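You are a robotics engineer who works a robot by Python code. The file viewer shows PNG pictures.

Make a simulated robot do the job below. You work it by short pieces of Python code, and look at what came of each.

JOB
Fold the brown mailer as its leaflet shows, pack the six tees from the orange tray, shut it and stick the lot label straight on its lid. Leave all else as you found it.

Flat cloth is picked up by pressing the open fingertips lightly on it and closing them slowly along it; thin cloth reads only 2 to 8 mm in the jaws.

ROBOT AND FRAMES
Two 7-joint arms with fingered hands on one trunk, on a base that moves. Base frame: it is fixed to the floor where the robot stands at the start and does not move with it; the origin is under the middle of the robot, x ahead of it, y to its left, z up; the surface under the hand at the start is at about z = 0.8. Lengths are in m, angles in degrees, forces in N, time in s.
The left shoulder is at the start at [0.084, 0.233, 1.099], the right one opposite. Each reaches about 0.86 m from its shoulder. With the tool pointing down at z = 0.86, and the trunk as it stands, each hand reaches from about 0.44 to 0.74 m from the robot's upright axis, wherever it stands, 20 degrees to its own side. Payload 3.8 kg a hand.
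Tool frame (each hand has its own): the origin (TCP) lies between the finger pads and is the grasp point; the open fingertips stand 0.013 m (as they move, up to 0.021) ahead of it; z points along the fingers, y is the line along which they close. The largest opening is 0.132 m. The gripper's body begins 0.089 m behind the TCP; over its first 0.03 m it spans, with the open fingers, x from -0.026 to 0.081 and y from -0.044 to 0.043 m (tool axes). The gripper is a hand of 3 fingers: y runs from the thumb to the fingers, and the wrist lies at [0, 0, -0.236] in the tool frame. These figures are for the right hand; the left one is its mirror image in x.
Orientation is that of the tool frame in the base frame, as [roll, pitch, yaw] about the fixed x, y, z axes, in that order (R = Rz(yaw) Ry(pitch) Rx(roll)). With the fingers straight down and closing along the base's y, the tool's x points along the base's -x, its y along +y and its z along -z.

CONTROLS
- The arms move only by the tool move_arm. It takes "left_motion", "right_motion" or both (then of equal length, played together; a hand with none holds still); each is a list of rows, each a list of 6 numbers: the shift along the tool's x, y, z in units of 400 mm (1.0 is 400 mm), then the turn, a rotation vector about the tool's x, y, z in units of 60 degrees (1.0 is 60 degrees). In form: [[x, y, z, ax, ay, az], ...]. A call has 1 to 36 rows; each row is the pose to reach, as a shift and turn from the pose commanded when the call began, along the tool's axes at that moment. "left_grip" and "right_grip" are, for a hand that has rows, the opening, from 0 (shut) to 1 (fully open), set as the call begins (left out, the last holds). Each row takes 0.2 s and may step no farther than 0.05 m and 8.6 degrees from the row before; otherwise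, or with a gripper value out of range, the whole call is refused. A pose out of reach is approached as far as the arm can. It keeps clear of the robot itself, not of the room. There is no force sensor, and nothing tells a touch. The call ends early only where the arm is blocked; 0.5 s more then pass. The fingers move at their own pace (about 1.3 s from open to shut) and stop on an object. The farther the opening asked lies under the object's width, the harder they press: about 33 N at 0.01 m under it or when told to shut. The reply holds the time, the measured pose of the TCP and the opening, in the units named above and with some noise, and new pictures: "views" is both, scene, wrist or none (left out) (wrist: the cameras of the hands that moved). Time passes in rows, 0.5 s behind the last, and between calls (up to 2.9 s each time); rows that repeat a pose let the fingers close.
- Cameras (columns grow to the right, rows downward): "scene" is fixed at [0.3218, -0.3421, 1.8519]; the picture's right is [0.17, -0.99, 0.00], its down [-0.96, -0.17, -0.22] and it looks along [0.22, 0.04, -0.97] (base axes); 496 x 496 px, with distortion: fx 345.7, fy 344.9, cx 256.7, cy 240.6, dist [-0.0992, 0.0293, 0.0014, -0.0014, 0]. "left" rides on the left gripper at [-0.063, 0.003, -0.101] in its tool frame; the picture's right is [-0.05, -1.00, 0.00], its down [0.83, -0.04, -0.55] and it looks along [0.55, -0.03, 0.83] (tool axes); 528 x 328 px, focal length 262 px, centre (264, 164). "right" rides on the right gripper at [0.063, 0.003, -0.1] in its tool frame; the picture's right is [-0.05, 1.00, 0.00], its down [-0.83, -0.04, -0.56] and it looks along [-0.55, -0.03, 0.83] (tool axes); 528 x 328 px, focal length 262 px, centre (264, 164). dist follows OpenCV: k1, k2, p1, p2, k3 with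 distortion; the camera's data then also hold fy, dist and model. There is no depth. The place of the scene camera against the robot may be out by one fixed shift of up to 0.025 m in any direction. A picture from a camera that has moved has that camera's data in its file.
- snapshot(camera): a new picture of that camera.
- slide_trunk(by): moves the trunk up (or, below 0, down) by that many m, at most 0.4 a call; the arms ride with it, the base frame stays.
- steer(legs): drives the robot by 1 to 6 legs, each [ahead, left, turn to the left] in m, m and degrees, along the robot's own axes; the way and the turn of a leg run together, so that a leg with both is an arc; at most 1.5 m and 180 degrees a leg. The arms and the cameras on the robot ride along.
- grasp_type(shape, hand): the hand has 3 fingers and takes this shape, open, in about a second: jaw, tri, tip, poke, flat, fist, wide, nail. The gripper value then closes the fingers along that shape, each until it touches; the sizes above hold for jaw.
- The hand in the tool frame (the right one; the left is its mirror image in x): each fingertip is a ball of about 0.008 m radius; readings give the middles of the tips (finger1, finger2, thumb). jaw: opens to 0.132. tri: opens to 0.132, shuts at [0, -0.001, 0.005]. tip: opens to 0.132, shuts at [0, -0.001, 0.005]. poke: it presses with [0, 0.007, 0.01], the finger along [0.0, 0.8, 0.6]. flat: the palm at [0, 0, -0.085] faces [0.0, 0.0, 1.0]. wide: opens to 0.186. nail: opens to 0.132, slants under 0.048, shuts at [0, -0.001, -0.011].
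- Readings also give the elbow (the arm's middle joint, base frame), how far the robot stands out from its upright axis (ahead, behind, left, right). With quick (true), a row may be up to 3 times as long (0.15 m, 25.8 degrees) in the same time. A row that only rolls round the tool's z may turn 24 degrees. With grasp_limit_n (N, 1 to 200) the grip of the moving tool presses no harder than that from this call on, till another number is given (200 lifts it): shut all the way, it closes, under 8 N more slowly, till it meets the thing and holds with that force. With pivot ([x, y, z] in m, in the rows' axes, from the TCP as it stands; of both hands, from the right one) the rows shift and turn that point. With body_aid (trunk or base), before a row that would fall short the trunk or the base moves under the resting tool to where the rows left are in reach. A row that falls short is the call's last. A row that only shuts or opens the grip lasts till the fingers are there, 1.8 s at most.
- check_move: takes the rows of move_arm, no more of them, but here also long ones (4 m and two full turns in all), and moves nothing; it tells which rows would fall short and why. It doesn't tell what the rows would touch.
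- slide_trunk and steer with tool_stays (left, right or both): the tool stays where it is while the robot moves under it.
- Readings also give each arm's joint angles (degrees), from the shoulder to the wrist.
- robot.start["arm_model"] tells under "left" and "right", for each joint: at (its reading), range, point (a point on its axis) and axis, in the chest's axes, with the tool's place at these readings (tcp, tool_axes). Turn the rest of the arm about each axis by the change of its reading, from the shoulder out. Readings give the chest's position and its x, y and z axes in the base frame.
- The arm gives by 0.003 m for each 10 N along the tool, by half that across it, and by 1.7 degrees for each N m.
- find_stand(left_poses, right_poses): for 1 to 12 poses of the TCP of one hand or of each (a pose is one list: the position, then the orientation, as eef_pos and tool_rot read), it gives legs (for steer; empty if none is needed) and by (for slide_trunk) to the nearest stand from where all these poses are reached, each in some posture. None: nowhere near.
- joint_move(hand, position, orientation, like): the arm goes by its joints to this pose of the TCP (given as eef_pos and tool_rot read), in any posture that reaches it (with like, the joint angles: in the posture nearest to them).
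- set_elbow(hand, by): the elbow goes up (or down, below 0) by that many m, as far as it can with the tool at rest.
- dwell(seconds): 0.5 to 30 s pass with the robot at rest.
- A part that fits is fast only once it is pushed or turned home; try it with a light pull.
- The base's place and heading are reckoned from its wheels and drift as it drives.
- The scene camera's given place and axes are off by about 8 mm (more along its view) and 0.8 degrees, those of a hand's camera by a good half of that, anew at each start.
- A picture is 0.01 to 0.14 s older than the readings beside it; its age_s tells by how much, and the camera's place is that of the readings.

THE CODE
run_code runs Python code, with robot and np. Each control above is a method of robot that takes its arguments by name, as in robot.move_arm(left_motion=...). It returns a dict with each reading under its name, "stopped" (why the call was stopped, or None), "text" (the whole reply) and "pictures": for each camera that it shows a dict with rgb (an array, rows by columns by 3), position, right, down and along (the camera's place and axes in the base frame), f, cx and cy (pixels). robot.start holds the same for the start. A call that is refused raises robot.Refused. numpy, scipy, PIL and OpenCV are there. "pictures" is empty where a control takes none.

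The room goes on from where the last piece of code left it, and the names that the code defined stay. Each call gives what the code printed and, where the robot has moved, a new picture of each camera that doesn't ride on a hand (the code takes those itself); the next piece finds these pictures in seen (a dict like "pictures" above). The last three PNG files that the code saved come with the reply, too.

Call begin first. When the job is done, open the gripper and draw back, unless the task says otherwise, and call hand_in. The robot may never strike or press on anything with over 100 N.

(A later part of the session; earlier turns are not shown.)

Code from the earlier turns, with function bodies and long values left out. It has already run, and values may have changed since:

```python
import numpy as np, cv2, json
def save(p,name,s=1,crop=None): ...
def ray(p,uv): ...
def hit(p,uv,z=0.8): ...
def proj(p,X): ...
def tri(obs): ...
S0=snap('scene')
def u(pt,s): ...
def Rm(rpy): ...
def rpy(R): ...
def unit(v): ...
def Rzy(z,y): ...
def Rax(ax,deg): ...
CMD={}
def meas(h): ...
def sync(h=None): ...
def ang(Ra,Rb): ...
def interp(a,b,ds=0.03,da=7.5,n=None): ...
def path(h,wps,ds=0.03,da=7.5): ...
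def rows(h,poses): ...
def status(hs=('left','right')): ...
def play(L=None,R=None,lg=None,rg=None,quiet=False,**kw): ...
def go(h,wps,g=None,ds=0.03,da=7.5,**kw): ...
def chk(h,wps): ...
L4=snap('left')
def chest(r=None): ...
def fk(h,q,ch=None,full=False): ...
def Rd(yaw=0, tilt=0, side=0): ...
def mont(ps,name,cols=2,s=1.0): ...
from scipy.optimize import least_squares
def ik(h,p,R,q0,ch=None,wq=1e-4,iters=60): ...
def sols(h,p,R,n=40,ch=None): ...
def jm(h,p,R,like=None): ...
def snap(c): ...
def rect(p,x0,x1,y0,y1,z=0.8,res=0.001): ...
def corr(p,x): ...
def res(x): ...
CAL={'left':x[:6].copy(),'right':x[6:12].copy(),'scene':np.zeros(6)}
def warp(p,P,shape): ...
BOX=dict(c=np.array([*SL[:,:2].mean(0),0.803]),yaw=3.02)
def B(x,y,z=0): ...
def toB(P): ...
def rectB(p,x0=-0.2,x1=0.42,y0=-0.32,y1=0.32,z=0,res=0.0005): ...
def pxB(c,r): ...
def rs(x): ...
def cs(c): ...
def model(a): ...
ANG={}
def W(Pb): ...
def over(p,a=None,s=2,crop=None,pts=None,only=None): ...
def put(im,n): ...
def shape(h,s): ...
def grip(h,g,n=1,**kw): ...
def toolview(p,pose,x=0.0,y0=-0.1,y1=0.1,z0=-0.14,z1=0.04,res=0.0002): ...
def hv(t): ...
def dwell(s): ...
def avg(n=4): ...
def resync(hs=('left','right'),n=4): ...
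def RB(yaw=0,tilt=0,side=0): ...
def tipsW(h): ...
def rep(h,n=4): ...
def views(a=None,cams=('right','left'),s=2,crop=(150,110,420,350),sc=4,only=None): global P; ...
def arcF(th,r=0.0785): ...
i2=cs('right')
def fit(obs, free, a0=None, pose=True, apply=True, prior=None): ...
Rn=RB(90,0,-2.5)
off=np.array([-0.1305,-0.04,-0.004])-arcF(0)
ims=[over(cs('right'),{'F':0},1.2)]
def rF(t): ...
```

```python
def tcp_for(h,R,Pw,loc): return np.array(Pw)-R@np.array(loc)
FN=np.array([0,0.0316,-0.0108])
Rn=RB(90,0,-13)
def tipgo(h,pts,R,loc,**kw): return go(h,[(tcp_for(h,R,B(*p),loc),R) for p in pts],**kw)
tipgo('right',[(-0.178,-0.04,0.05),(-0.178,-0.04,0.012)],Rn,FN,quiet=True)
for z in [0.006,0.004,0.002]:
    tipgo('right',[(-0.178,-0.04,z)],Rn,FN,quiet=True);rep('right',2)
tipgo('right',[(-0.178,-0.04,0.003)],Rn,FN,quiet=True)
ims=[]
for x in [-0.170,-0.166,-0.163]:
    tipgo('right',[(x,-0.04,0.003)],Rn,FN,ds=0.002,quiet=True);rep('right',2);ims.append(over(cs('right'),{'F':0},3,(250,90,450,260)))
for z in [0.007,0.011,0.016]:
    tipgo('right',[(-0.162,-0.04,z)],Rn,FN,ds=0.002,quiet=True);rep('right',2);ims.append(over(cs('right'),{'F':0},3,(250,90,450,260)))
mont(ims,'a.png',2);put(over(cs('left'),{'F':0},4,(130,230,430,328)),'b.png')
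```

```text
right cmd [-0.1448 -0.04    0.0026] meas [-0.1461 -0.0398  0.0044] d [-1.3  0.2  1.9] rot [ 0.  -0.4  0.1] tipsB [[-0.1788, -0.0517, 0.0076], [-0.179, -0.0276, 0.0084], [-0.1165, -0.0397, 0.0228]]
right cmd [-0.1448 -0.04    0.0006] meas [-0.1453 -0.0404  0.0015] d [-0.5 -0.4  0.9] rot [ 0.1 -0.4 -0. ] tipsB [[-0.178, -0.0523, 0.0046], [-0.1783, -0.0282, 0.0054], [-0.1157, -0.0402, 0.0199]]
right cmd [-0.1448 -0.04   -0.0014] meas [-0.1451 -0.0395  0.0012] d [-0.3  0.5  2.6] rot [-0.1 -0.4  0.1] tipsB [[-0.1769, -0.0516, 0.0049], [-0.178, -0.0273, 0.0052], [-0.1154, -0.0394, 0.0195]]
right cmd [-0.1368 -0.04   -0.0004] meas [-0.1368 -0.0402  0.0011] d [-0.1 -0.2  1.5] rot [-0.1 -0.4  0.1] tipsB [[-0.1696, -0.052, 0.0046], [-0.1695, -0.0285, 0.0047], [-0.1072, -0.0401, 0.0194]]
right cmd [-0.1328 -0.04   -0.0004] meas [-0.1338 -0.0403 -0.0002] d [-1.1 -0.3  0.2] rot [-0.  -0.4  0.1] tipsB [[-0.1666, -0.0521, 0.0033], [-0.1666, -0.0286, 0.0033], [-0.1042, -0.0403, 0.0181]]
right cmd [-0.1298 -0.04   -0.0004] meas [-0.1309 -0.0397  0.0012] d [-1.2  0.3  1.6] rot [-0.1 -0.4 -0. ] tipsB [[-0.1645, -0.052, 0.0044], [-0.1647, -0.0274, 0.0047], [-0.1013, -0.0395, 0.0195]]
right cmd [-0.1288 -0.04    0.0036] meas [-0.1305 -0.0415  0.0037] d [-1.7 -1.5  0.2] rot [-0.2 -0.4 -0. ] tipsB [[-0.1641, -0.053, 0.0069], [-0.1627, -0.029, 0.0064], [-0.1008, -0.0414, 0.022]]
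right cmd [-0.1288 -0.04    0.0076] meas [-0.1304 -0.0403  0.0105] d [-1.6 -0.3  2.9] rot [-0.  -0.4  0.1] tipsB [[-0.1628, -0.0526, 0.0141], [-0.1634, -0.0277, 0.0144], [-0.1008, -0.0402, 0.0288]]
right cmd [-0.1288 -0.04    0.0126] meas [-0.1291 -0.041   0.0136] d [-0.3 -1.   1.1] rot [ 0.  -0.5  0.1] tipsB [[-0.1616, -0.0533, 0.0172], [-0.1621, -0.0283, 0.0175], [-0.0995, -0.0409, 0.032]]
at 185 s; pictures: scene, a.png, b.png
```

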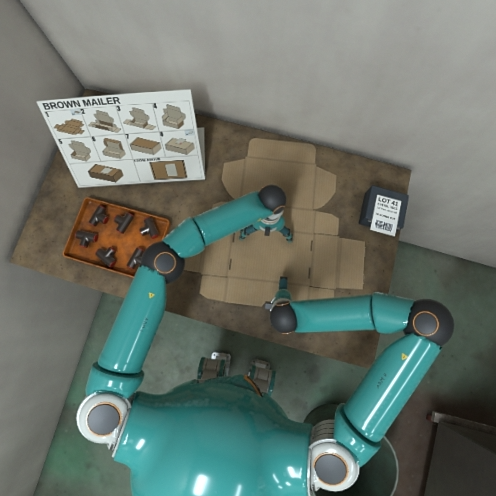

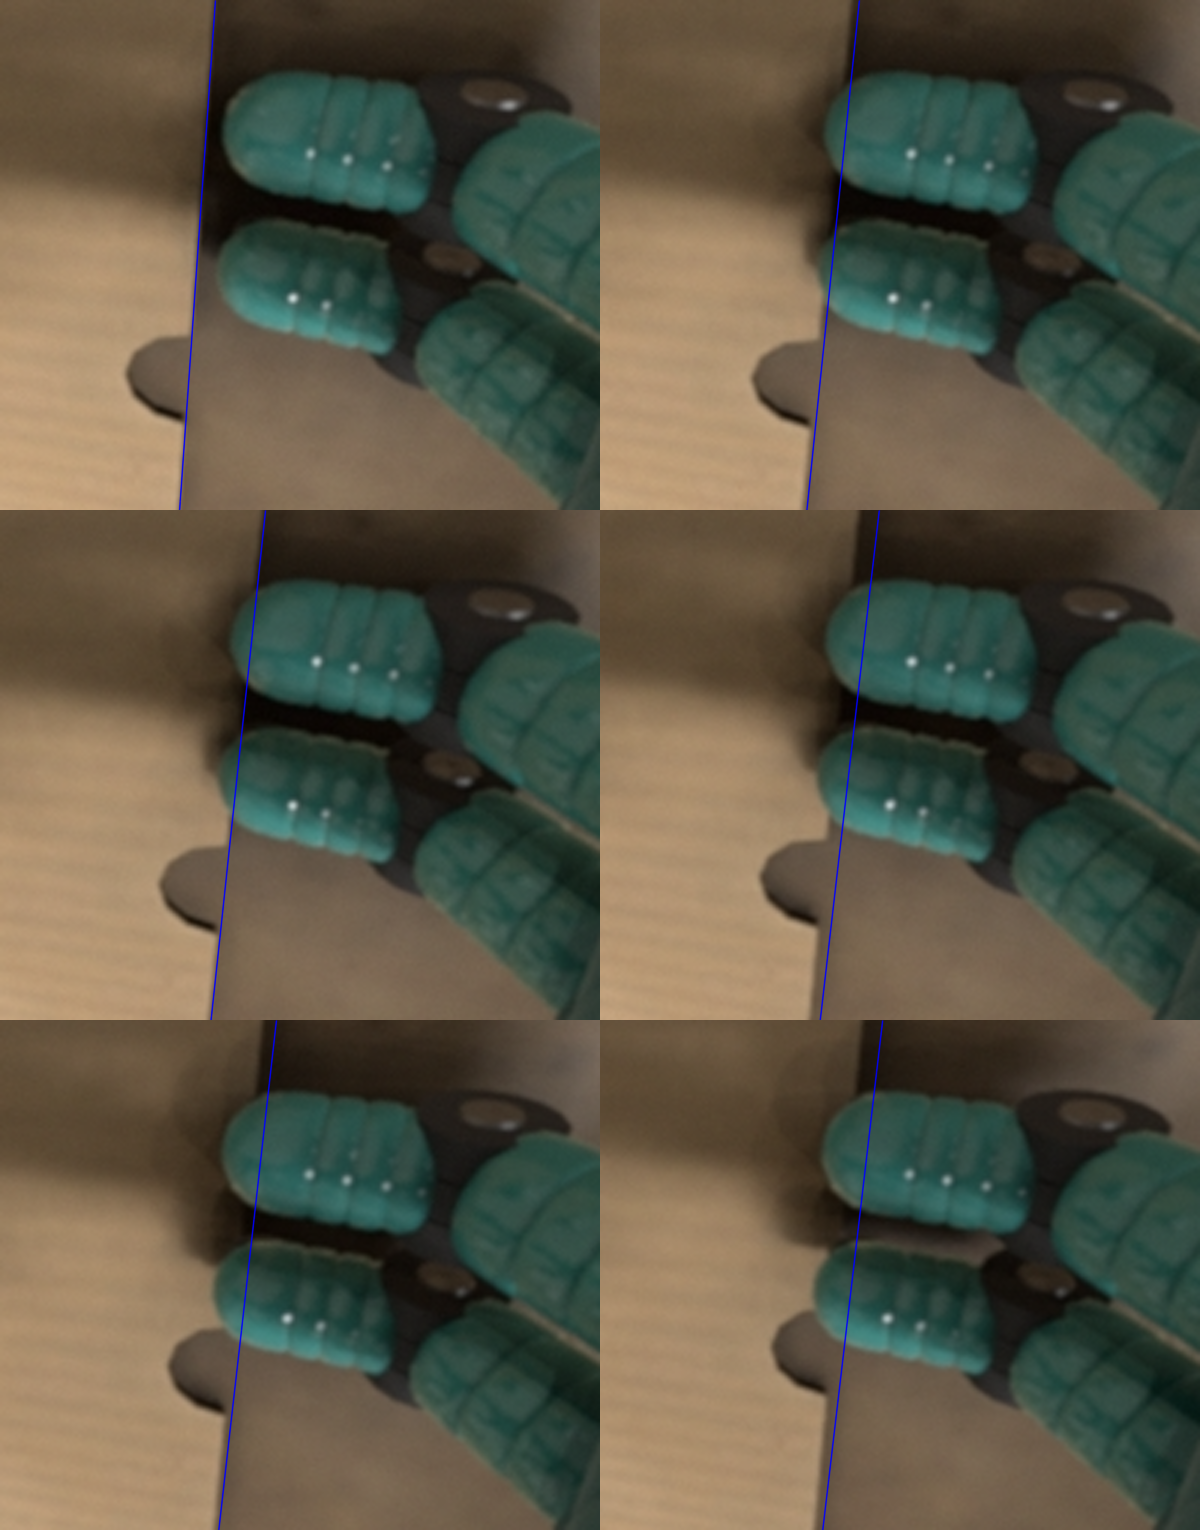

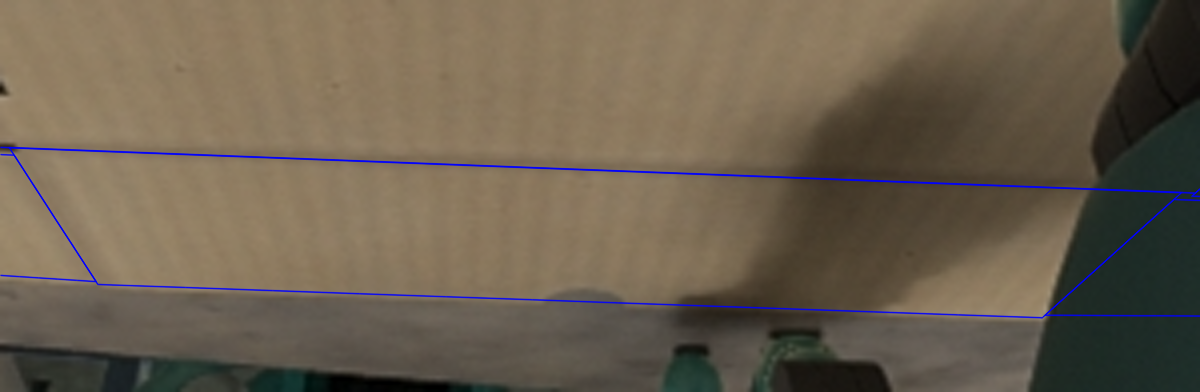

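```python
S0c=corr(S0,CAL['scene'])
TFR,TBR,TFL,TBL=hit(S0c,[u((932,922),2.5),u((1028,425),2.5),u((28,652),2.5),u((215,222),2.5)],0.8);print(TFR,TBR,TFL,TBL)
E=hit(S0c,[u((260,737),2.5),u((505,803),2.5),u((700,857),2.5)],0.8);print(E,np.degrees(np.arctan2(-(E[0]-TFR)[0],(E[0]-TFR)[1])))
L4c=corr(L4,CAL['left']);print('rack',hit(L4c,[u((380,465),2),u((445,520),2)],0.0),hit(L4c,[u((445,520),2)],0.15))
go('right',[(B(-0.13,-0.06,0.06),RB(90,0,-2))],quiet=True)
go('left',[(B(0.055,0.02,0.05),None),(B(0.03,0.12,0.22),RB(0,-25))],quiet=True)
p=cs('left');save(p,'a.png',2)
```

```text
[ 0.2322 -0.7323  0.8   ] [ 0.888  -0.7915  0.8   ] [0.3445 0.4371 0.8   ] [0.992 0.381 0.8  ]
[[ 0.2996  0.106   0.8   ]
 [ 0.2797 -0.2073  0.8   ]
 [ 0.2599 -0.4473  0.8   ]] -4.592046156507552
rack [[-0.8458  0.5266  0.    ]
 [-1.1244  0.3292  0.    ]] [[-0.9155  0.3025  0.15  ]]
at 188 s; pictures: scene, a.png
```

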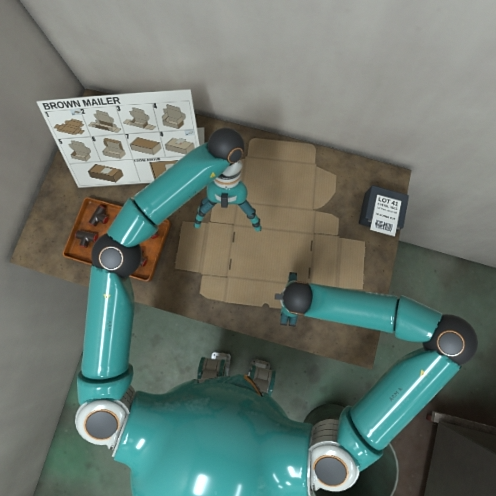

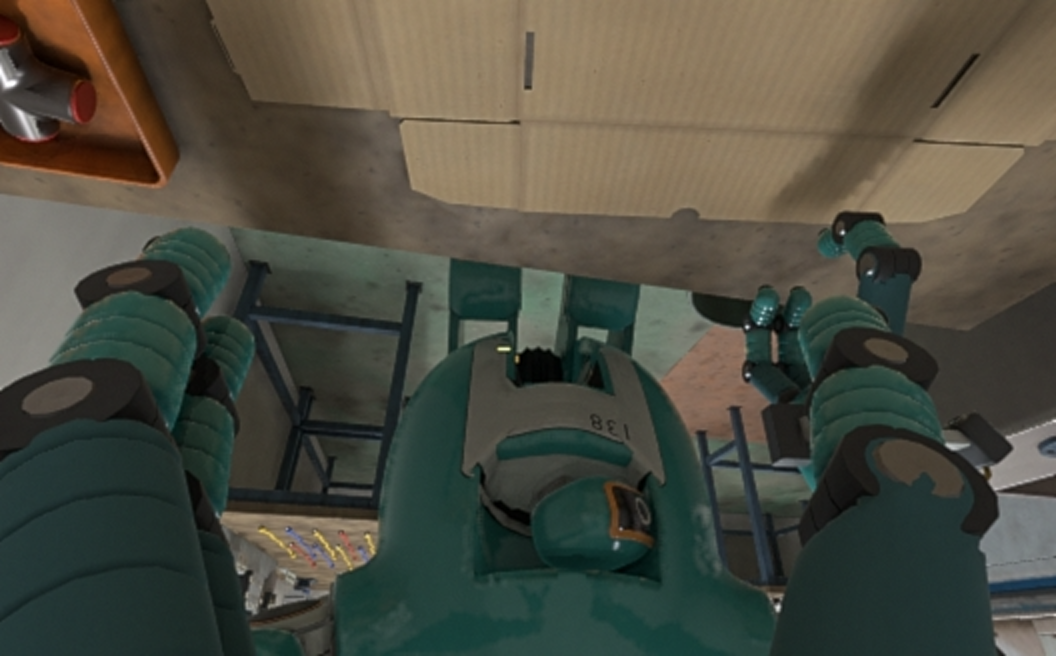

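```python
BOX['c']=np.array([0.514,-0.3748,0.803])
shape('right','jaw')
def go2(Lw,Rw,lg=None,rg=None,ds=0.03,da=7.5,**kw):
    cl,cr=CMD['left'],CMD['right'];L=[];R=[]
    for a,b in zip(Lw,Rw):
        a=(np.array(a[0],float),cl[1] if a[1] is None else a[1]);b=(np.array(b[0],float),cr[1] if b[1] is None else b[1])
        n=max(len(interp(cl,a,ds,da)),len(interp(cr,b,ds,da)));L+=interp(cl,a,n=n);R+=interp(cr,b,n=n);cl,cr=a,b
    return play(L=L,R=R,lg=lg,rg=rg,**kw)
go2([(B(0.02,0.095,0.04),RB(90))],[(B(0.02,-0.095,0.04),RB(90))],0.5,0.5)
resync()
go2([(B(0.02,0.095,0.02),RB(90)),(B(0.02,0.095,0.011),RB(90))],[(B(0.02,-0.095,0.02),RB(90)),(B(0.02,-0.095,0.011),RB(90))],ds=0.006)
def slide(c1,yaw1,n,hs=('left','right')):
    c0=BOX['c'].copy();y0=BOX['yaw'];loc={h:(toB(CMD[h][0]),Rax([0,0,1],-y0)@CMD[h][1]) for h in hs};Q={h:[] for h in hs}
    for i in range(1,n+1):
        BOX['c']=c0+(np.r_[c1[:2],c0[2]]-c0)*i/n;BOX['yaw']=y0+(yaw1-y0)*i/n
        for h in hs: Q[h].append((B(*loc[h][0]),Rax([0,0,1],BOX['yaw'])@loc[h][1]))
    return play(L=Q.get('left'),R=Q.get('right'))
slide([0.45,-0.39],0,8)
views(ANG)
```

```text
right jaw 0.1293 [[0.0125, 0.0711, 0.0059], [-0.0118, 0.0713, 0.0057], [0.0003, -0.0719, 0.0055]]
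left pos [ 0.5273 -0.2772  0.8415] rpy [179.9, -0.1, -86.3] err mm [-0.7  1.5 -1.5] deg 0.2 w 0.0671 q [130.8, 41.9, -111.7, 88.9, -66.4, 62.2, 67.4] elb [0.3821, -0.045, 1.2067]
right pos [ 0.5401 -0.4691  0.844 ] rpy [180.0, 0.3, -86.4] err mm [ 0.2 -0.7  1. ] deg 0.3 w 0.0662 q [123.3, 56.0, -104.3, 93.2, -74.2, 67.8, 54.1] elb [0.3678, -0.6919, 1.1844]
left pos [ 0.528  -0.2782  0.8181] rpy [-179.9, 0.2, -86.3] err mm [0.  0.5 4.1] deg 0.2 w 0.067 q [128.5, 40.1, -112.6, 87.7, -68.1, 60.3, 68.1] elb [0.3899, -0.0526, 1.1906]
right pos [ 0.5397 -0.468   0.8176] rpy [179.9, 0.3, -86.4] err mm [-0.2  0.4  3.6] deg 0.3 w 0.0662 q [120.6, 54.4, -104.9, 92.2, -76.0, 65.5, 54.6] elb [0.3697, -0.6875, 1.1718]
left pos [ 0.4707 -0.2947  0.8181] rpy [179.8, 0.3, -89.6] err mm [0.7 0.3 4.1] deg 0.5 w 0.0674 q [135.1, 40.6, -114.9, 100.9, -69.7, 56.2, 76.4] elb [0.3851, -0.0547, 1.215]
right pos [ 0.4702 -0.4834  0.8179] rpy [179.6, 0.2, -90.3] err mm [0.2 1.6 3.9] deg 0.5 w 0.0663 q [126.7, 62.9, -109.5, 111.3, -79.7, 62.2, 69.1] elb [0.3478, -0.7218, 1.1882]
at 198 s; pictures: scene, a.png, b.png, c.png
```

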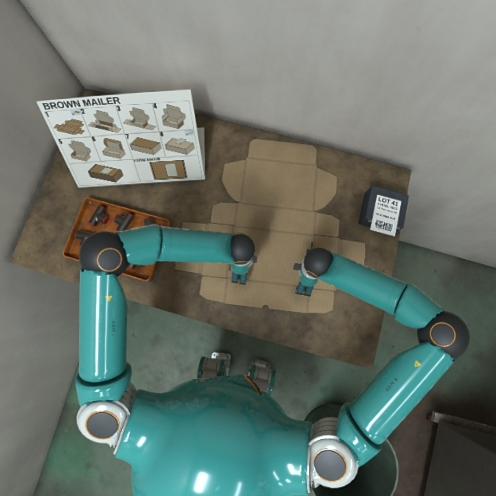

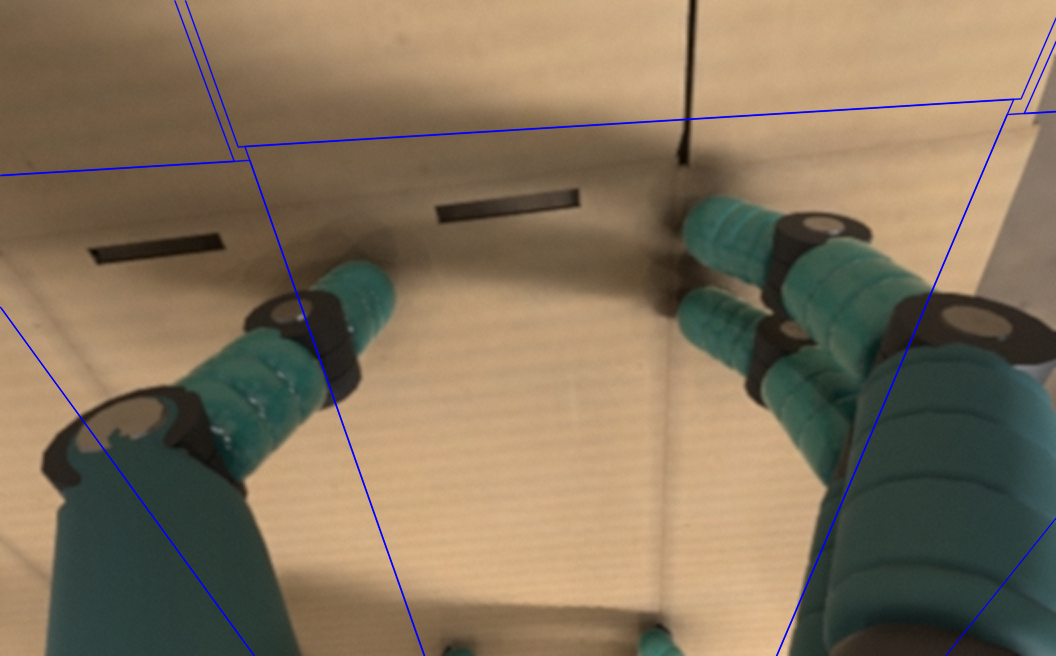

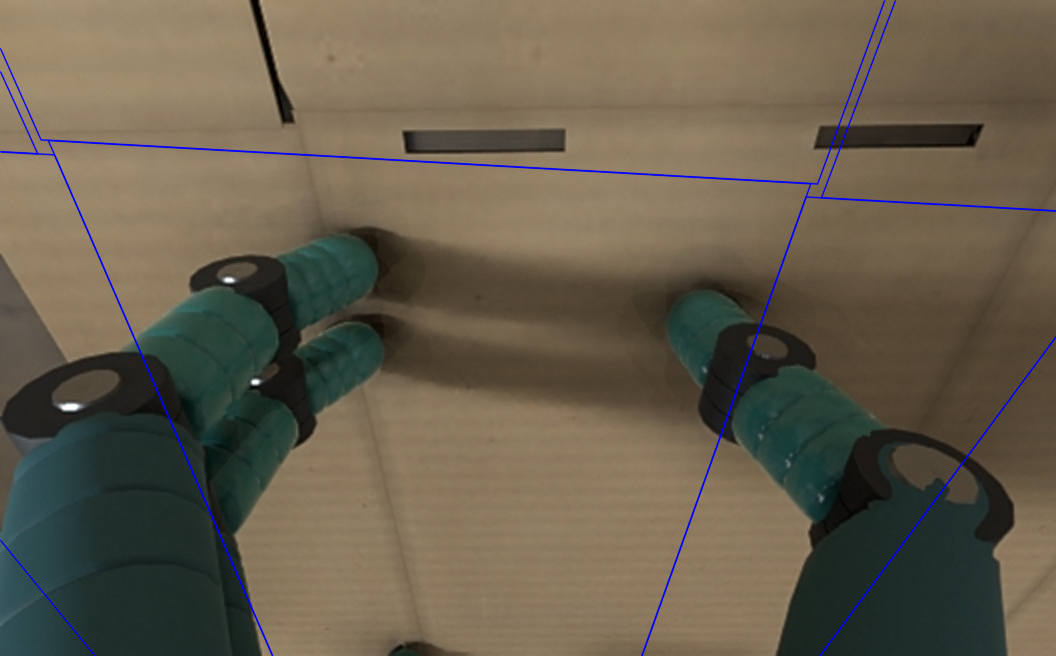

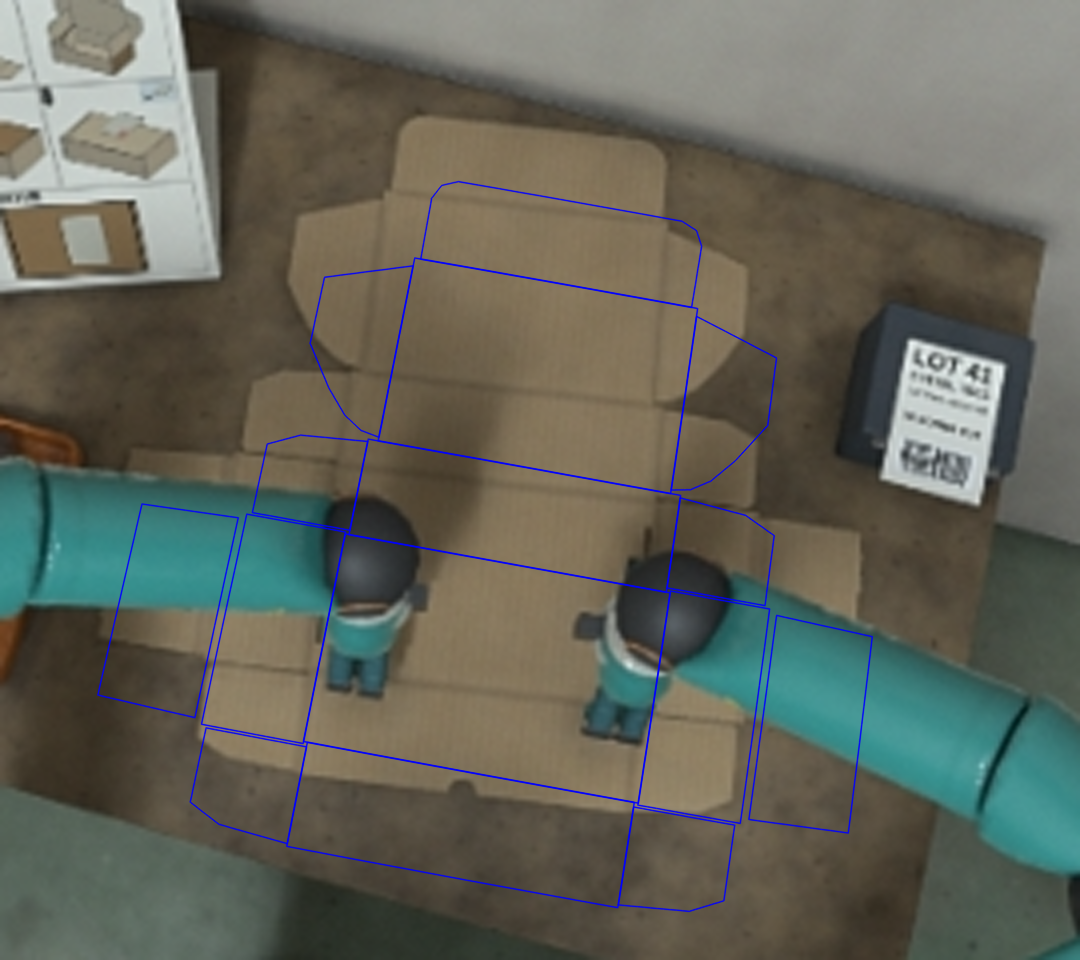

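```python
BOX['c']=np.array([0.5135,-0.3748,0.803]);BOX['yaw']=3.6
def up(h,dz): return (CMD[h][0]+[0,0,dz],None)
go2([up('left',0.03)],[up('right',0.03)],quiet=True)
go2([(B(0.02,0.09,0.04),RB(90))],[(B(-0.10,-0.06,0.05),RB(90,0,-8))],1,1,quiet=True)
go('left',[(B(0.02,0.09,0.02),None),(B(0.02,0.09,0.007),None)],ds=0.006,quiet=True);rep('left',2)
Rn=RB(90,0,-8);FJ=np.array([0,0.074,0.005])
tipgo('right',[(-0.176,-0.05,0.015)],Rn,FJ,quiet=True)
for z in [0.006,0.004,0.002]:
    tipgo('right',[(-0.176,-0.05,z)],Rn,FJ,quiet=True);rep('right',2)
ims=[]
CR=(290,70,490,240)
for x in [-0.170,-0.165,-0.161]:
    tipgo('right',[(x,-0.05,0.002)],Rn,FJ,ds=0.002,quiet=True);rep('right',2);ims.append(over(cs('right'),{'F':0},3,CR))
for x,z in [(-0.160,0.007),(-0.1595,0.011),(-0.159,0.016)]:
    tipgo('right',[(x,-0.05,z)],Rn,FJ,ds=0.002,quiet=True);rep('right',2);ims.append(over(cs('right'),{'F':0},3,CR))
mont(ims,'a.png',2);put(over(cs('left'),{'F':0},2),'b.png');put(over(cs('right'),{'F':0},2),'c.png')
```

```text
left cmd [0.02  0.09  0.007] meas [0.0196 0.0898 0.0106] d [-0.4 -0.2  3.6] rot [ 0.  -0.2 -0.2] tipsB [[-0.0545, 0.1015, 0.0061], [-0.0549, 0.0779, 0.0056], [0.0952, 0.0904, 0.0065]]
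right cmd [-0.1034 -0.05    0.0213] meas [-0.1037 -0.0499  0.0212] d [-0.3  0.1 -0. ] rot [-0.3 -0.1  0.1] tipsB [[-0.1767, -0.0624, 0.0064], [-0.1767, -0.0383, 0.0063], [-0.0287, -0.0507, 0.027]]
right cmd [-0.1034 -0.05    0.0193] meas [-0.104  -0.0496  0.0199] d [-0.6  0.4  0.6] rot [-0.3 -0.1  0.1] tipsB [[-0.177, -0.0621, 0.0051], [-0.1771, -0.038, 0.0051], [-0.029, -0.0504, 0.0256]]
right cmd [-0.1034 -0.05    0.0173] meas [-0.1048 -0.0495  0.0185] d [-1.4  0.5  1.2] rot [-0.7 -0.1  0.1] tipsB [[-0.1775, -0.0612, 0.004], [-0.178, -0.038, 0.0041], [-0.0298, -0.0504, 0.0238]]
right cmd [-0.0974 -0.05    0.0173] meas [-0.0983 -0.0494  0.0189] d [-0.9  0.6  1.6] rot [-0.7 -0.1  0. ] tipsB [[-0.1704, -0.0621, 0.0049], [-0.1711, -0.038, 0.0047], [-0.0233, -0.0501, 0.0242]]
right cmd [-0.0924 -0.05    0.0173] meas [-0.0939 -0.05    0.0185] d [-1.5 -0.   1.3] rot [-0.7 -0.1  0. ] tipsB [[-0.1672, -0.0622, 0.0046], [-0.1673, -0.0384, 0.004], [-0.0184, -0.0493, 0.0242]]
right cmd [-0.0884 -0.05    0.0173] meas [-0.0916 -0.0493  0.0186] d [-3.2  0.7  1.3] rot [-0.8 -0.1 -0.2] tipsB [[-0.1651, -0.0614, 0.0041], [-0.1649, -0.0372, 0.0043], [-0.0158, -0.049, 0.024]]
right cmd [-0.0874 -0.05    0.0223] meas [-0.088  -0.05    0.0213] d [-0.5  0.  -0.9] rot [-0.3 -0.1  0.1] tipsB [[-0.1618, -0.0622, 0.0071], [-0.1612, -0.038, 0.0068], [-0.0122, -0.0501, 0.0275]]
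right cmd [-0.0869 -0.05    0.0263] meas [-0.0873 -0.0504  0.0259] d [-0.4 -0.4 -0.3] rot [-0.4 -0.1  0.2] tipsB [[-0.1599, -0.0623, 0.0111], [-0.1595, -0.0382, 0.0119], [-0.0115, -0.0506, 0.0319]]
right cmd [-0.0864 -0.05    0.0313] meas [-0.0876 -0.0497  0.0317] d [-1.2  0.3  0.5] rot [-0.4 -0.1  0.2] tipsB [[-0.1603, -0.0616, 0.0169], [-0.1599, -0.0375, 0.0177], [-0.0119, -0.05, 0.0377]]
at 220 s; pictures: scene, a.png, b.png, c.png
```

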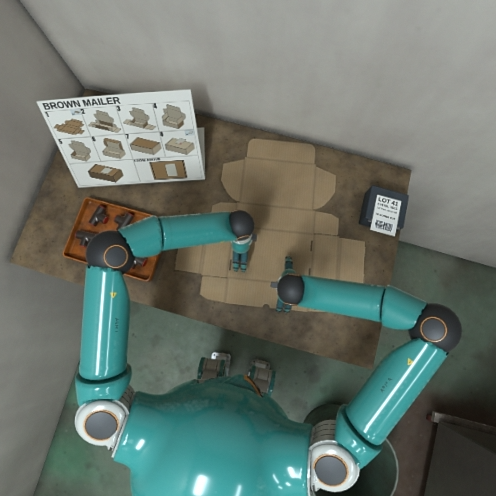

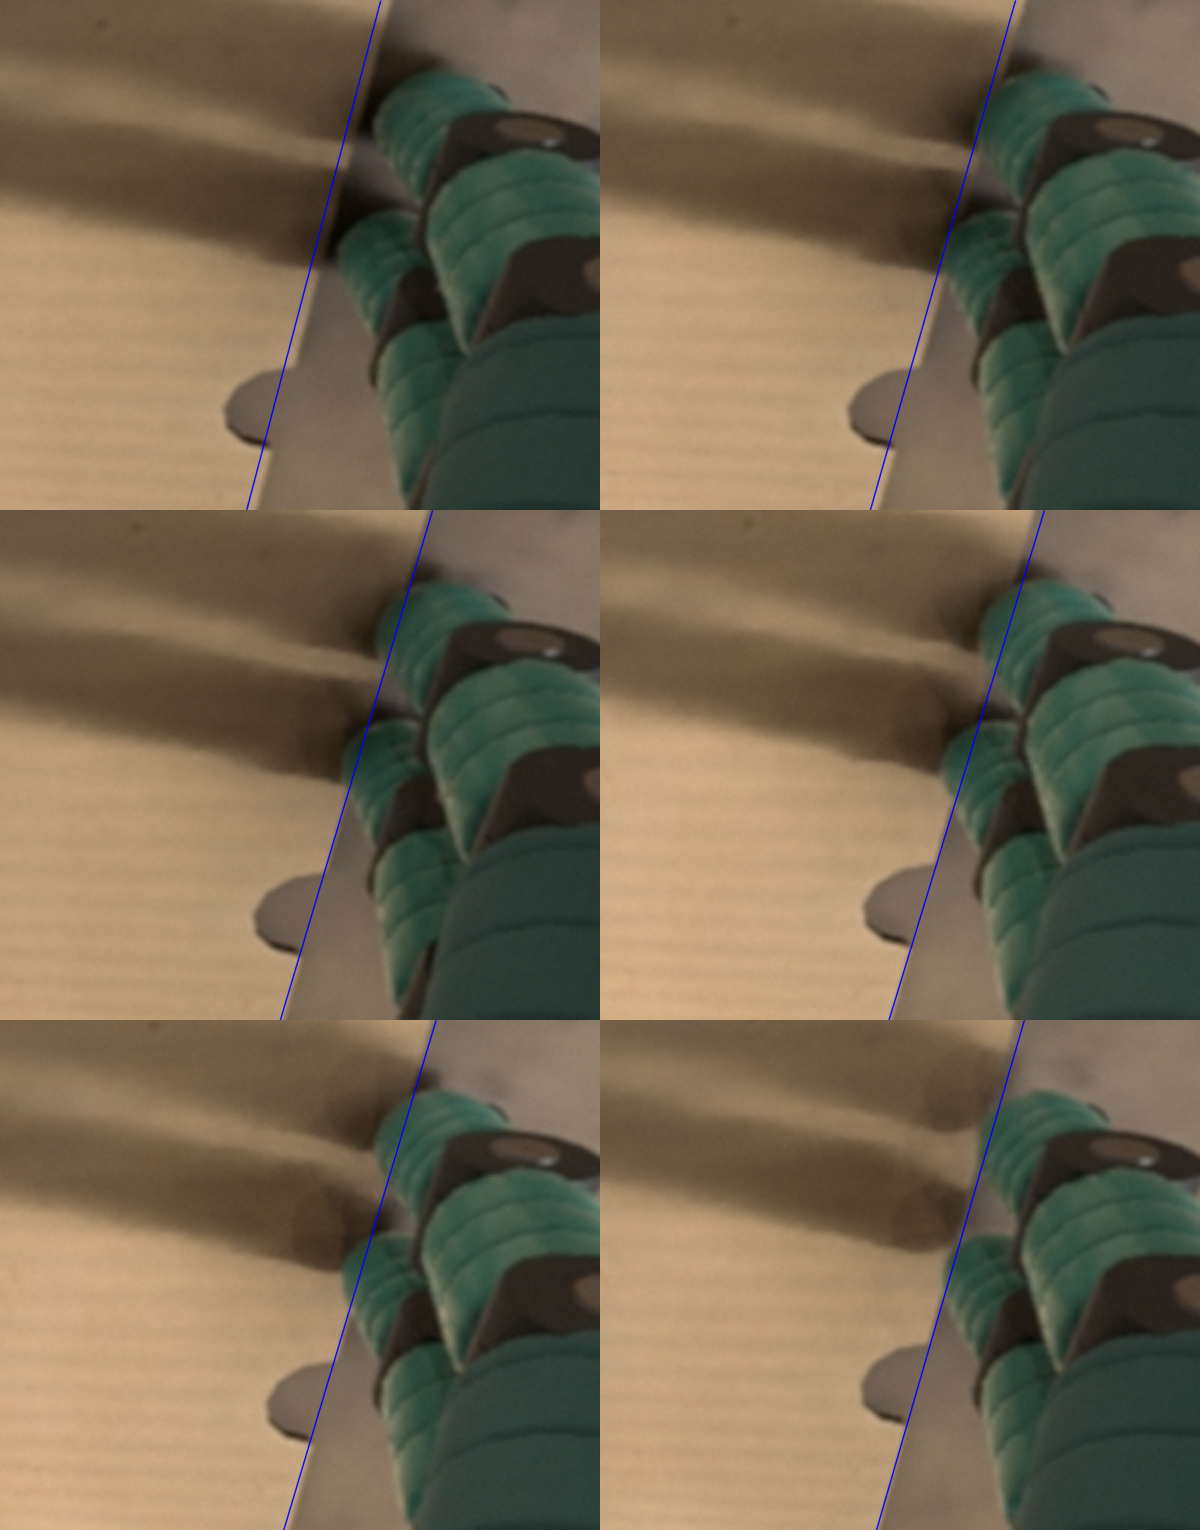

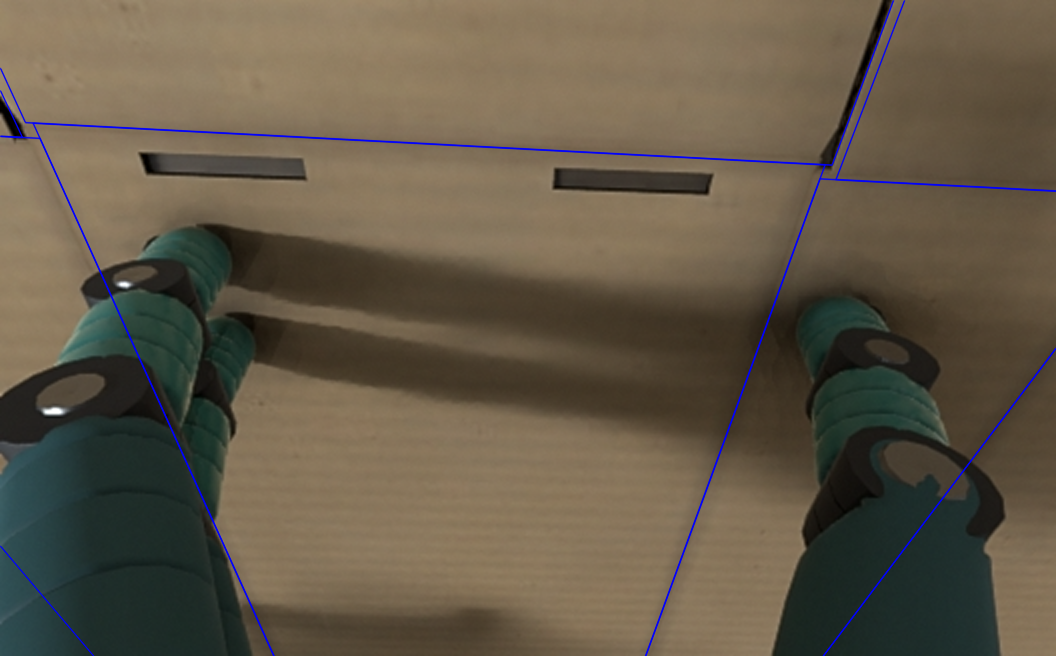

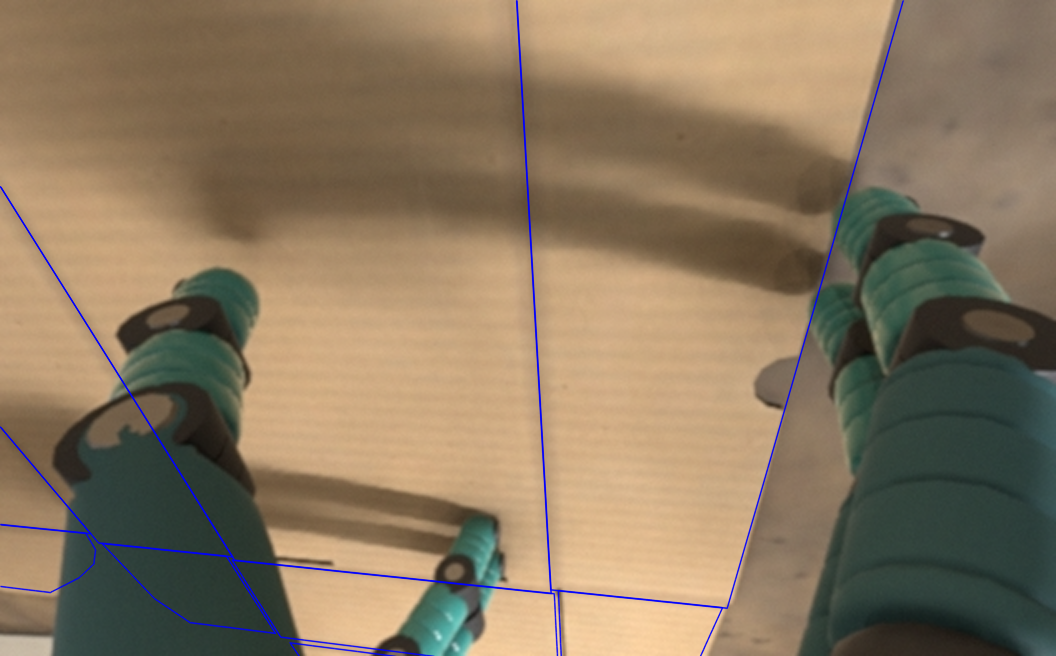

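```python
go('right',[(B(-0.08,-0.07,0.045),RB(90)),(B(0.02,-0.09,0.04),RB(90)),(B(0.02,-0.09,0.018),RB(90))],quiet=True)
go2([(B(0.02,0.09,0.009),None)],[(B(0.02,-0.09,0.009),None)],ds=0.004)
slide([0.47,-0.385],1,6)
put(over(cs('scene'),ANG,4,(150,110,420,400)),'c.png')
```

```text
left pos [ 0.5264 -0.2842  0.815 ] rpy [-179.9, 0.1, -86.2] err mm [-1.4 -0.5  3. ] deg 0.2 w 0.1315 q [129.0, 38.9, -113.5, 87.1, -67.2, 59.4, 68.1] elb [0.3878, -0.0605, 1.193]
right pos [ 0.5399 -0.463   0.8143] rpy [180.0, 0.1, -86.5] err mm [0.8 0.4 2.3] deg 0.1 w 0.1313 q [121.1, 53.5, -105.7, 92.1, -75.9, 64.9, 55.4] elb [0.3781, -0.6834, 1.1696]
left pos [ 0.4893 -0.2949  0.8155] rpy [-179.8, 0.0, -88.6] err mm [ 0.9 -0.2  3.5] deg 0.4 w 0.1315 q [131.2, 39.6, -114.0, 95.9, -70.0, 56.8, 74.1] elb [0.3861, -0.0618, 1.2034]
right pos [ 0.4917 -0.4741  0.8149] rpy [179.8, 0.0, -88.9] err mm [0.1 0.5 2.9] deg 0.2 w 0.1303 q [122.5, 58.9, -107.1, 104.7, -79.7, 63.2, 65.4] elb [0.3587, -0.7072, 1.1782]
at 225 s; pictures: scene, c.png
```

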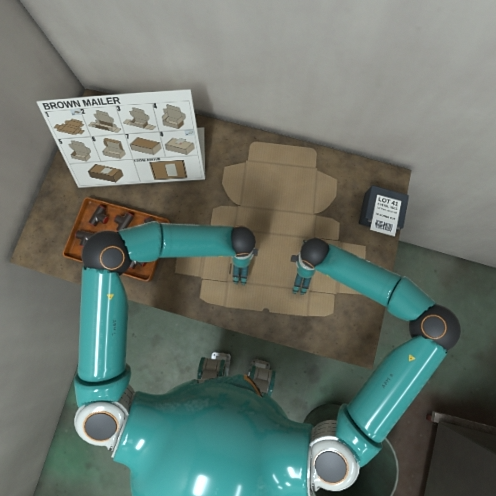

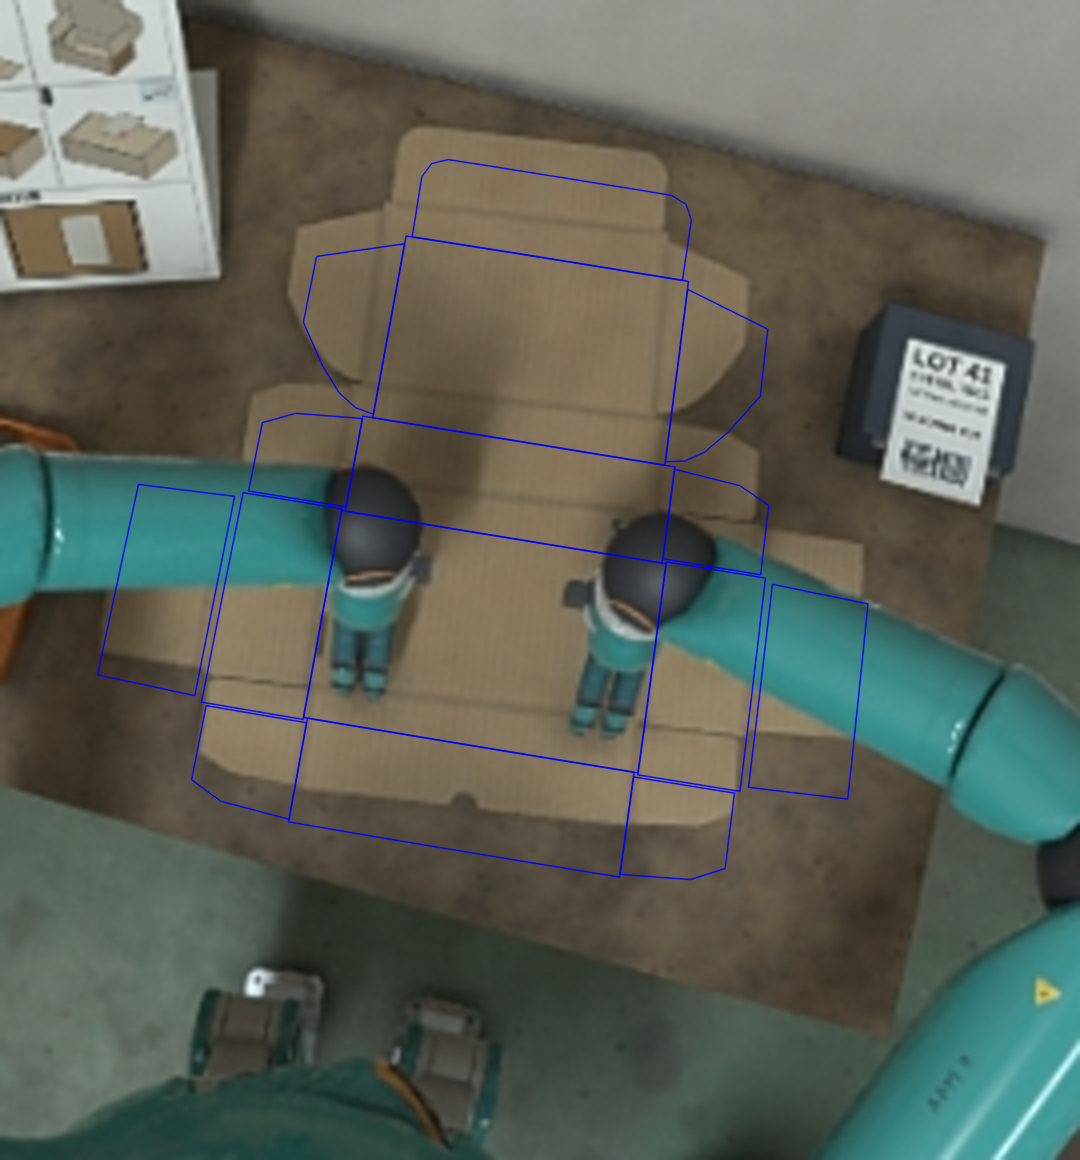

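```python
go2([up('left',0.04)],[up('right',0.04)],quiet=True)
BOX['c']=np.array([0.503,-0.379,0.803]);BOX['yaw']=4
go2([(B(0.0,0.13,0.15),RB(90,15))],[(B(0.0,-0.13,0.15),RB(90,-15))],quiet=True)
SLB=np.array([[-.0433,.1223,0],[.0433,.1223,0],[-.0433,-.1223,0],[.0433,-.1223,0]])
def slots(p,tol=0.018):
    g=cv2.cvtColor(p['rgb'],cv2.COLOR_RGB2GRAY).astype('f4');bg=cv2.medianBlur(g.astype('u1'),31).astype('f4');d=1-g/(bg+1)
    n,lab,st,cen=cv2.connectedComponentsWithStats((d>0.17).astype('u1'));out=[]
    for k in range(1,n):
        if st[k,4]<10 or st[k,4]>1500:continue
        m=cv2.dilate((lab==k).astype('u1'),np.ones((3,3)))>0;yy,xx=np.nonzero(m)
        if xx.min()<1 or yy.min()<1 or xx.max()>g.shape[1]-2 or yy.max()>g.shape[0]-2: continue
        X=toB(hit(p,np.c_[xx,yy],BOX['c'][2]));c=(X.max(0)+X.min(0))/2;c[1]=X[:,1].mean();L=np.ptp(X[:,0]);Wd=np.ptp(X[:,1])
        j=np.argmin(np.linalg.norm(SLB-c,axis=1))
        if np.linalg.norm(SLB[j]-c)<tol and 0.030<L<0.042 and Wd<0.015: out.append((j,W(c)))
    return out
def locate(ps,tol=0.018):
    o=sum([slots(p,tol) for p in ps],[])
    if len(set(j for j,_ in o))<2: print('few slots',[(j,toB(x)) for j,x in o]);return False
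    A=np.array([SLB[j,:2] for j,_ in o]);Q=np.array([x[:2] for _,x in o]);a=A-A.mean(0);q=Q-Q.mean(0)
    th=np.arctan2((a[:,0]*q[:,1]-a[:,1]*q[:,0]).sum(),(a*q).sum());R=Rax([0,0,1],np.degrees(th))[:2,:2]
    BOX['yaw']=float(np.degrees(th));BOX['c']=np.r_[Q.mean(0)-R@A.mean(0),BOX['c'][2]]
    print('box',BOX['c'],round(BOX['yaw'],2),[int(j) for j,_ in o],'res mm',np.round(np.linalg.norm(q-a@R.T,axis=1)*1000,1));return True
locate([cs('left'),cs('right')]);views(ANG,crop=(150,110,420,400))
```

```text
box [ 0.5017 -0.3786  0.803 ] 3.92 [0, 1, 2, 3, 2, 3, 0, 1] res mm [0.4 0.3 0.5 0.2 0.4 0.3 0.5 0.4]
at 227 s; pictures: scene, a.png, b.png, c.png
```

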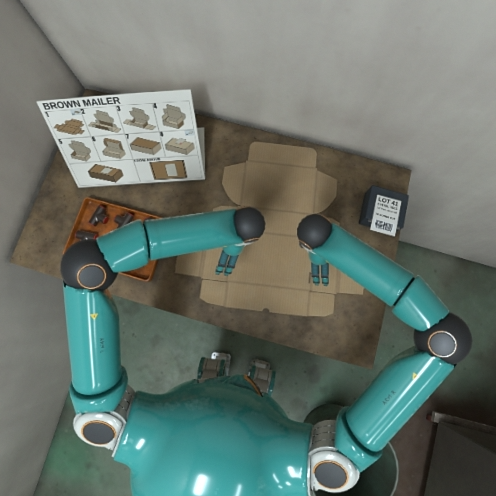

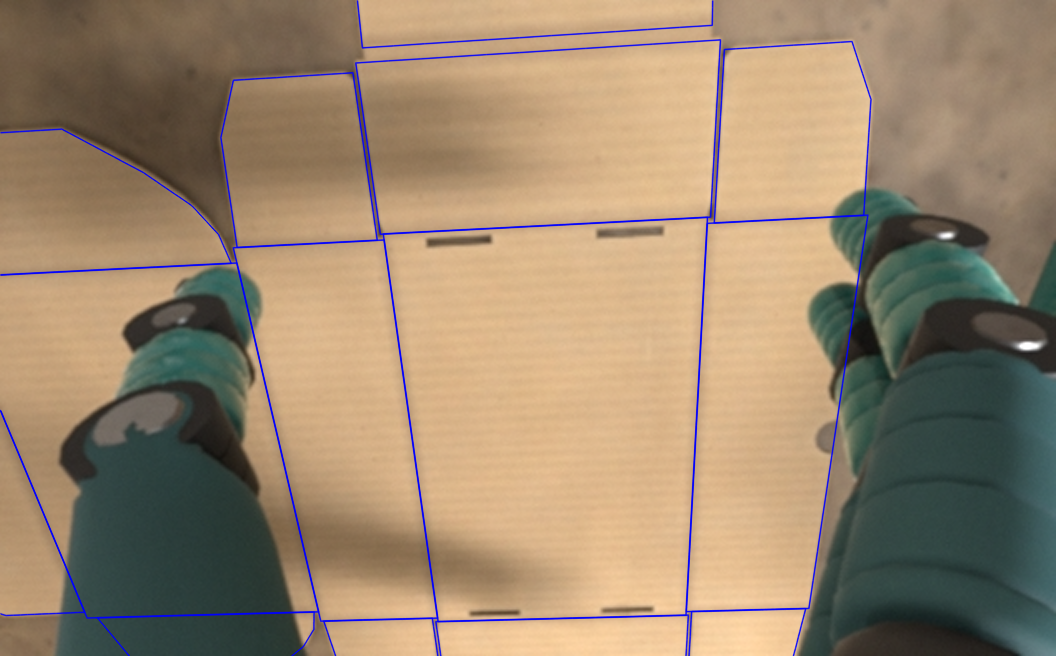

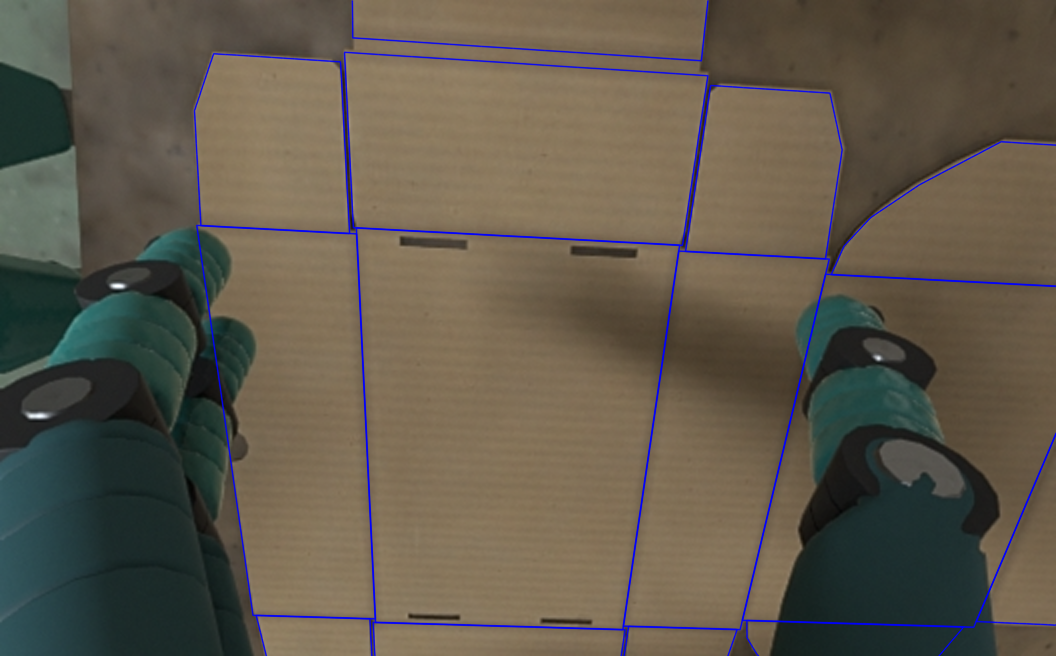

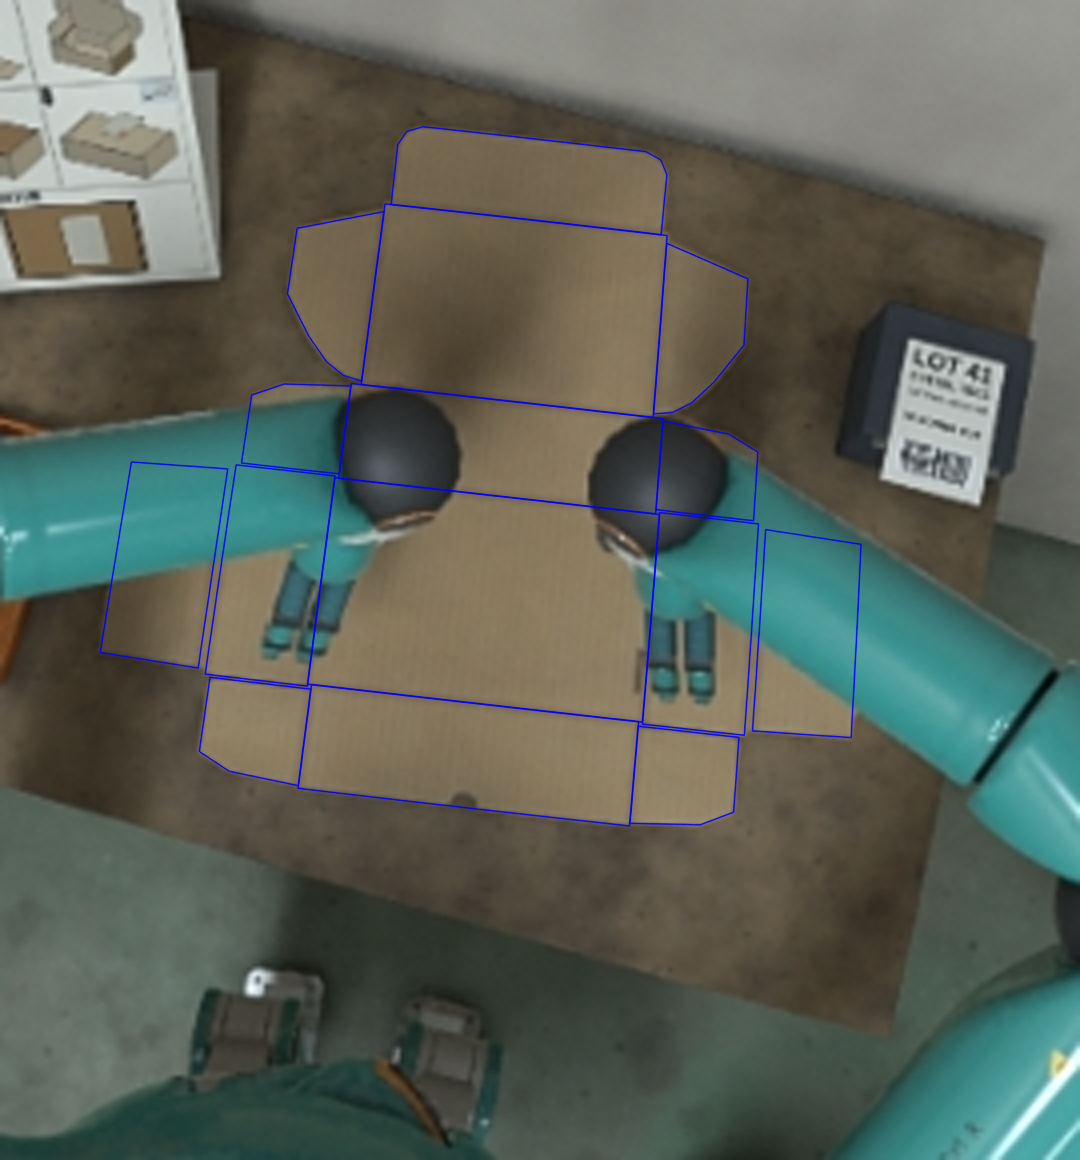

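```python
TH=np.array([0,-0.075,0.004])
def tp(Pb,R,loc): return (B(*Pb)-R@np.array(loc),R)
Rn=RB(90,0,7)
go2([tp((0.093,0.211,0.05),Rn,TH),tp((0.093,0.211,0.015),Rn,TH)],[tp((0.093,-0.211,0.05),Rn,TH),tp((0.093,-0.211,0.015),Rn,TH)],quiet=True)
resync()
go2([tp((0.093,0.211,0.004),Rn,TH),tp((0.085,0.211,0.004),Rn,TH)],[tp((0.093,-0.211,0.004),Rn,TH),tp((0.085,-0.211,0.004),Rn,TH)],ds=0.004)
slide([0.44,-0.39],0,10)
views(ANG,crop=(150,110,420,400))
```

```text
left pos [ 0.4986 -0.1665  0.8182] rpy [173.1, -0.2, -86.0] err mm [ 0.3  0.8 -1.9] deg 0.2 w 0.1316 q [127.2, 57.0, -115.2, 96.9, -65.2, 62.7, 57.3] elb [0.361, 0.0355, 1.1985]
right pos [ 0.5279 -0.5871  0.82  ] rpy [173.4, 0.1, -86.3] err mm [ 0.8  1.2 -0.1] deg 0.5 w 0.1308 q [118.8, 67.2, -107.5, 90.6, -70.4, 70.6, 37.4] elb [0.3379, -0.7509, 1.1716]
left pos [ 0.4518 -0.1789  0.8207] rpy [173.4, -0.3, -89.6] err mm [0.8 0.1 0.6] deg 0.6 w 0.1315 q [130.2, 58.6, -117.1, 108.2, -68.9, 59.1, 63.2] elb [0.3521, 0.0433, 1.2128]
right pos [ 0.4533 -0.6005  0.8212] rpy [173.7, -0.1, -89.8] err mm [2.3 0.5 1.1] deg 0.7 w 0.1308 q [121.2, 78.1, -110.6, 110.3, -76.2, 67.0, 50.0] elb [0.2936, -0.7943, 1.1882]
at 235 s; pictures: scene, a.png, b.png, c.png
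```

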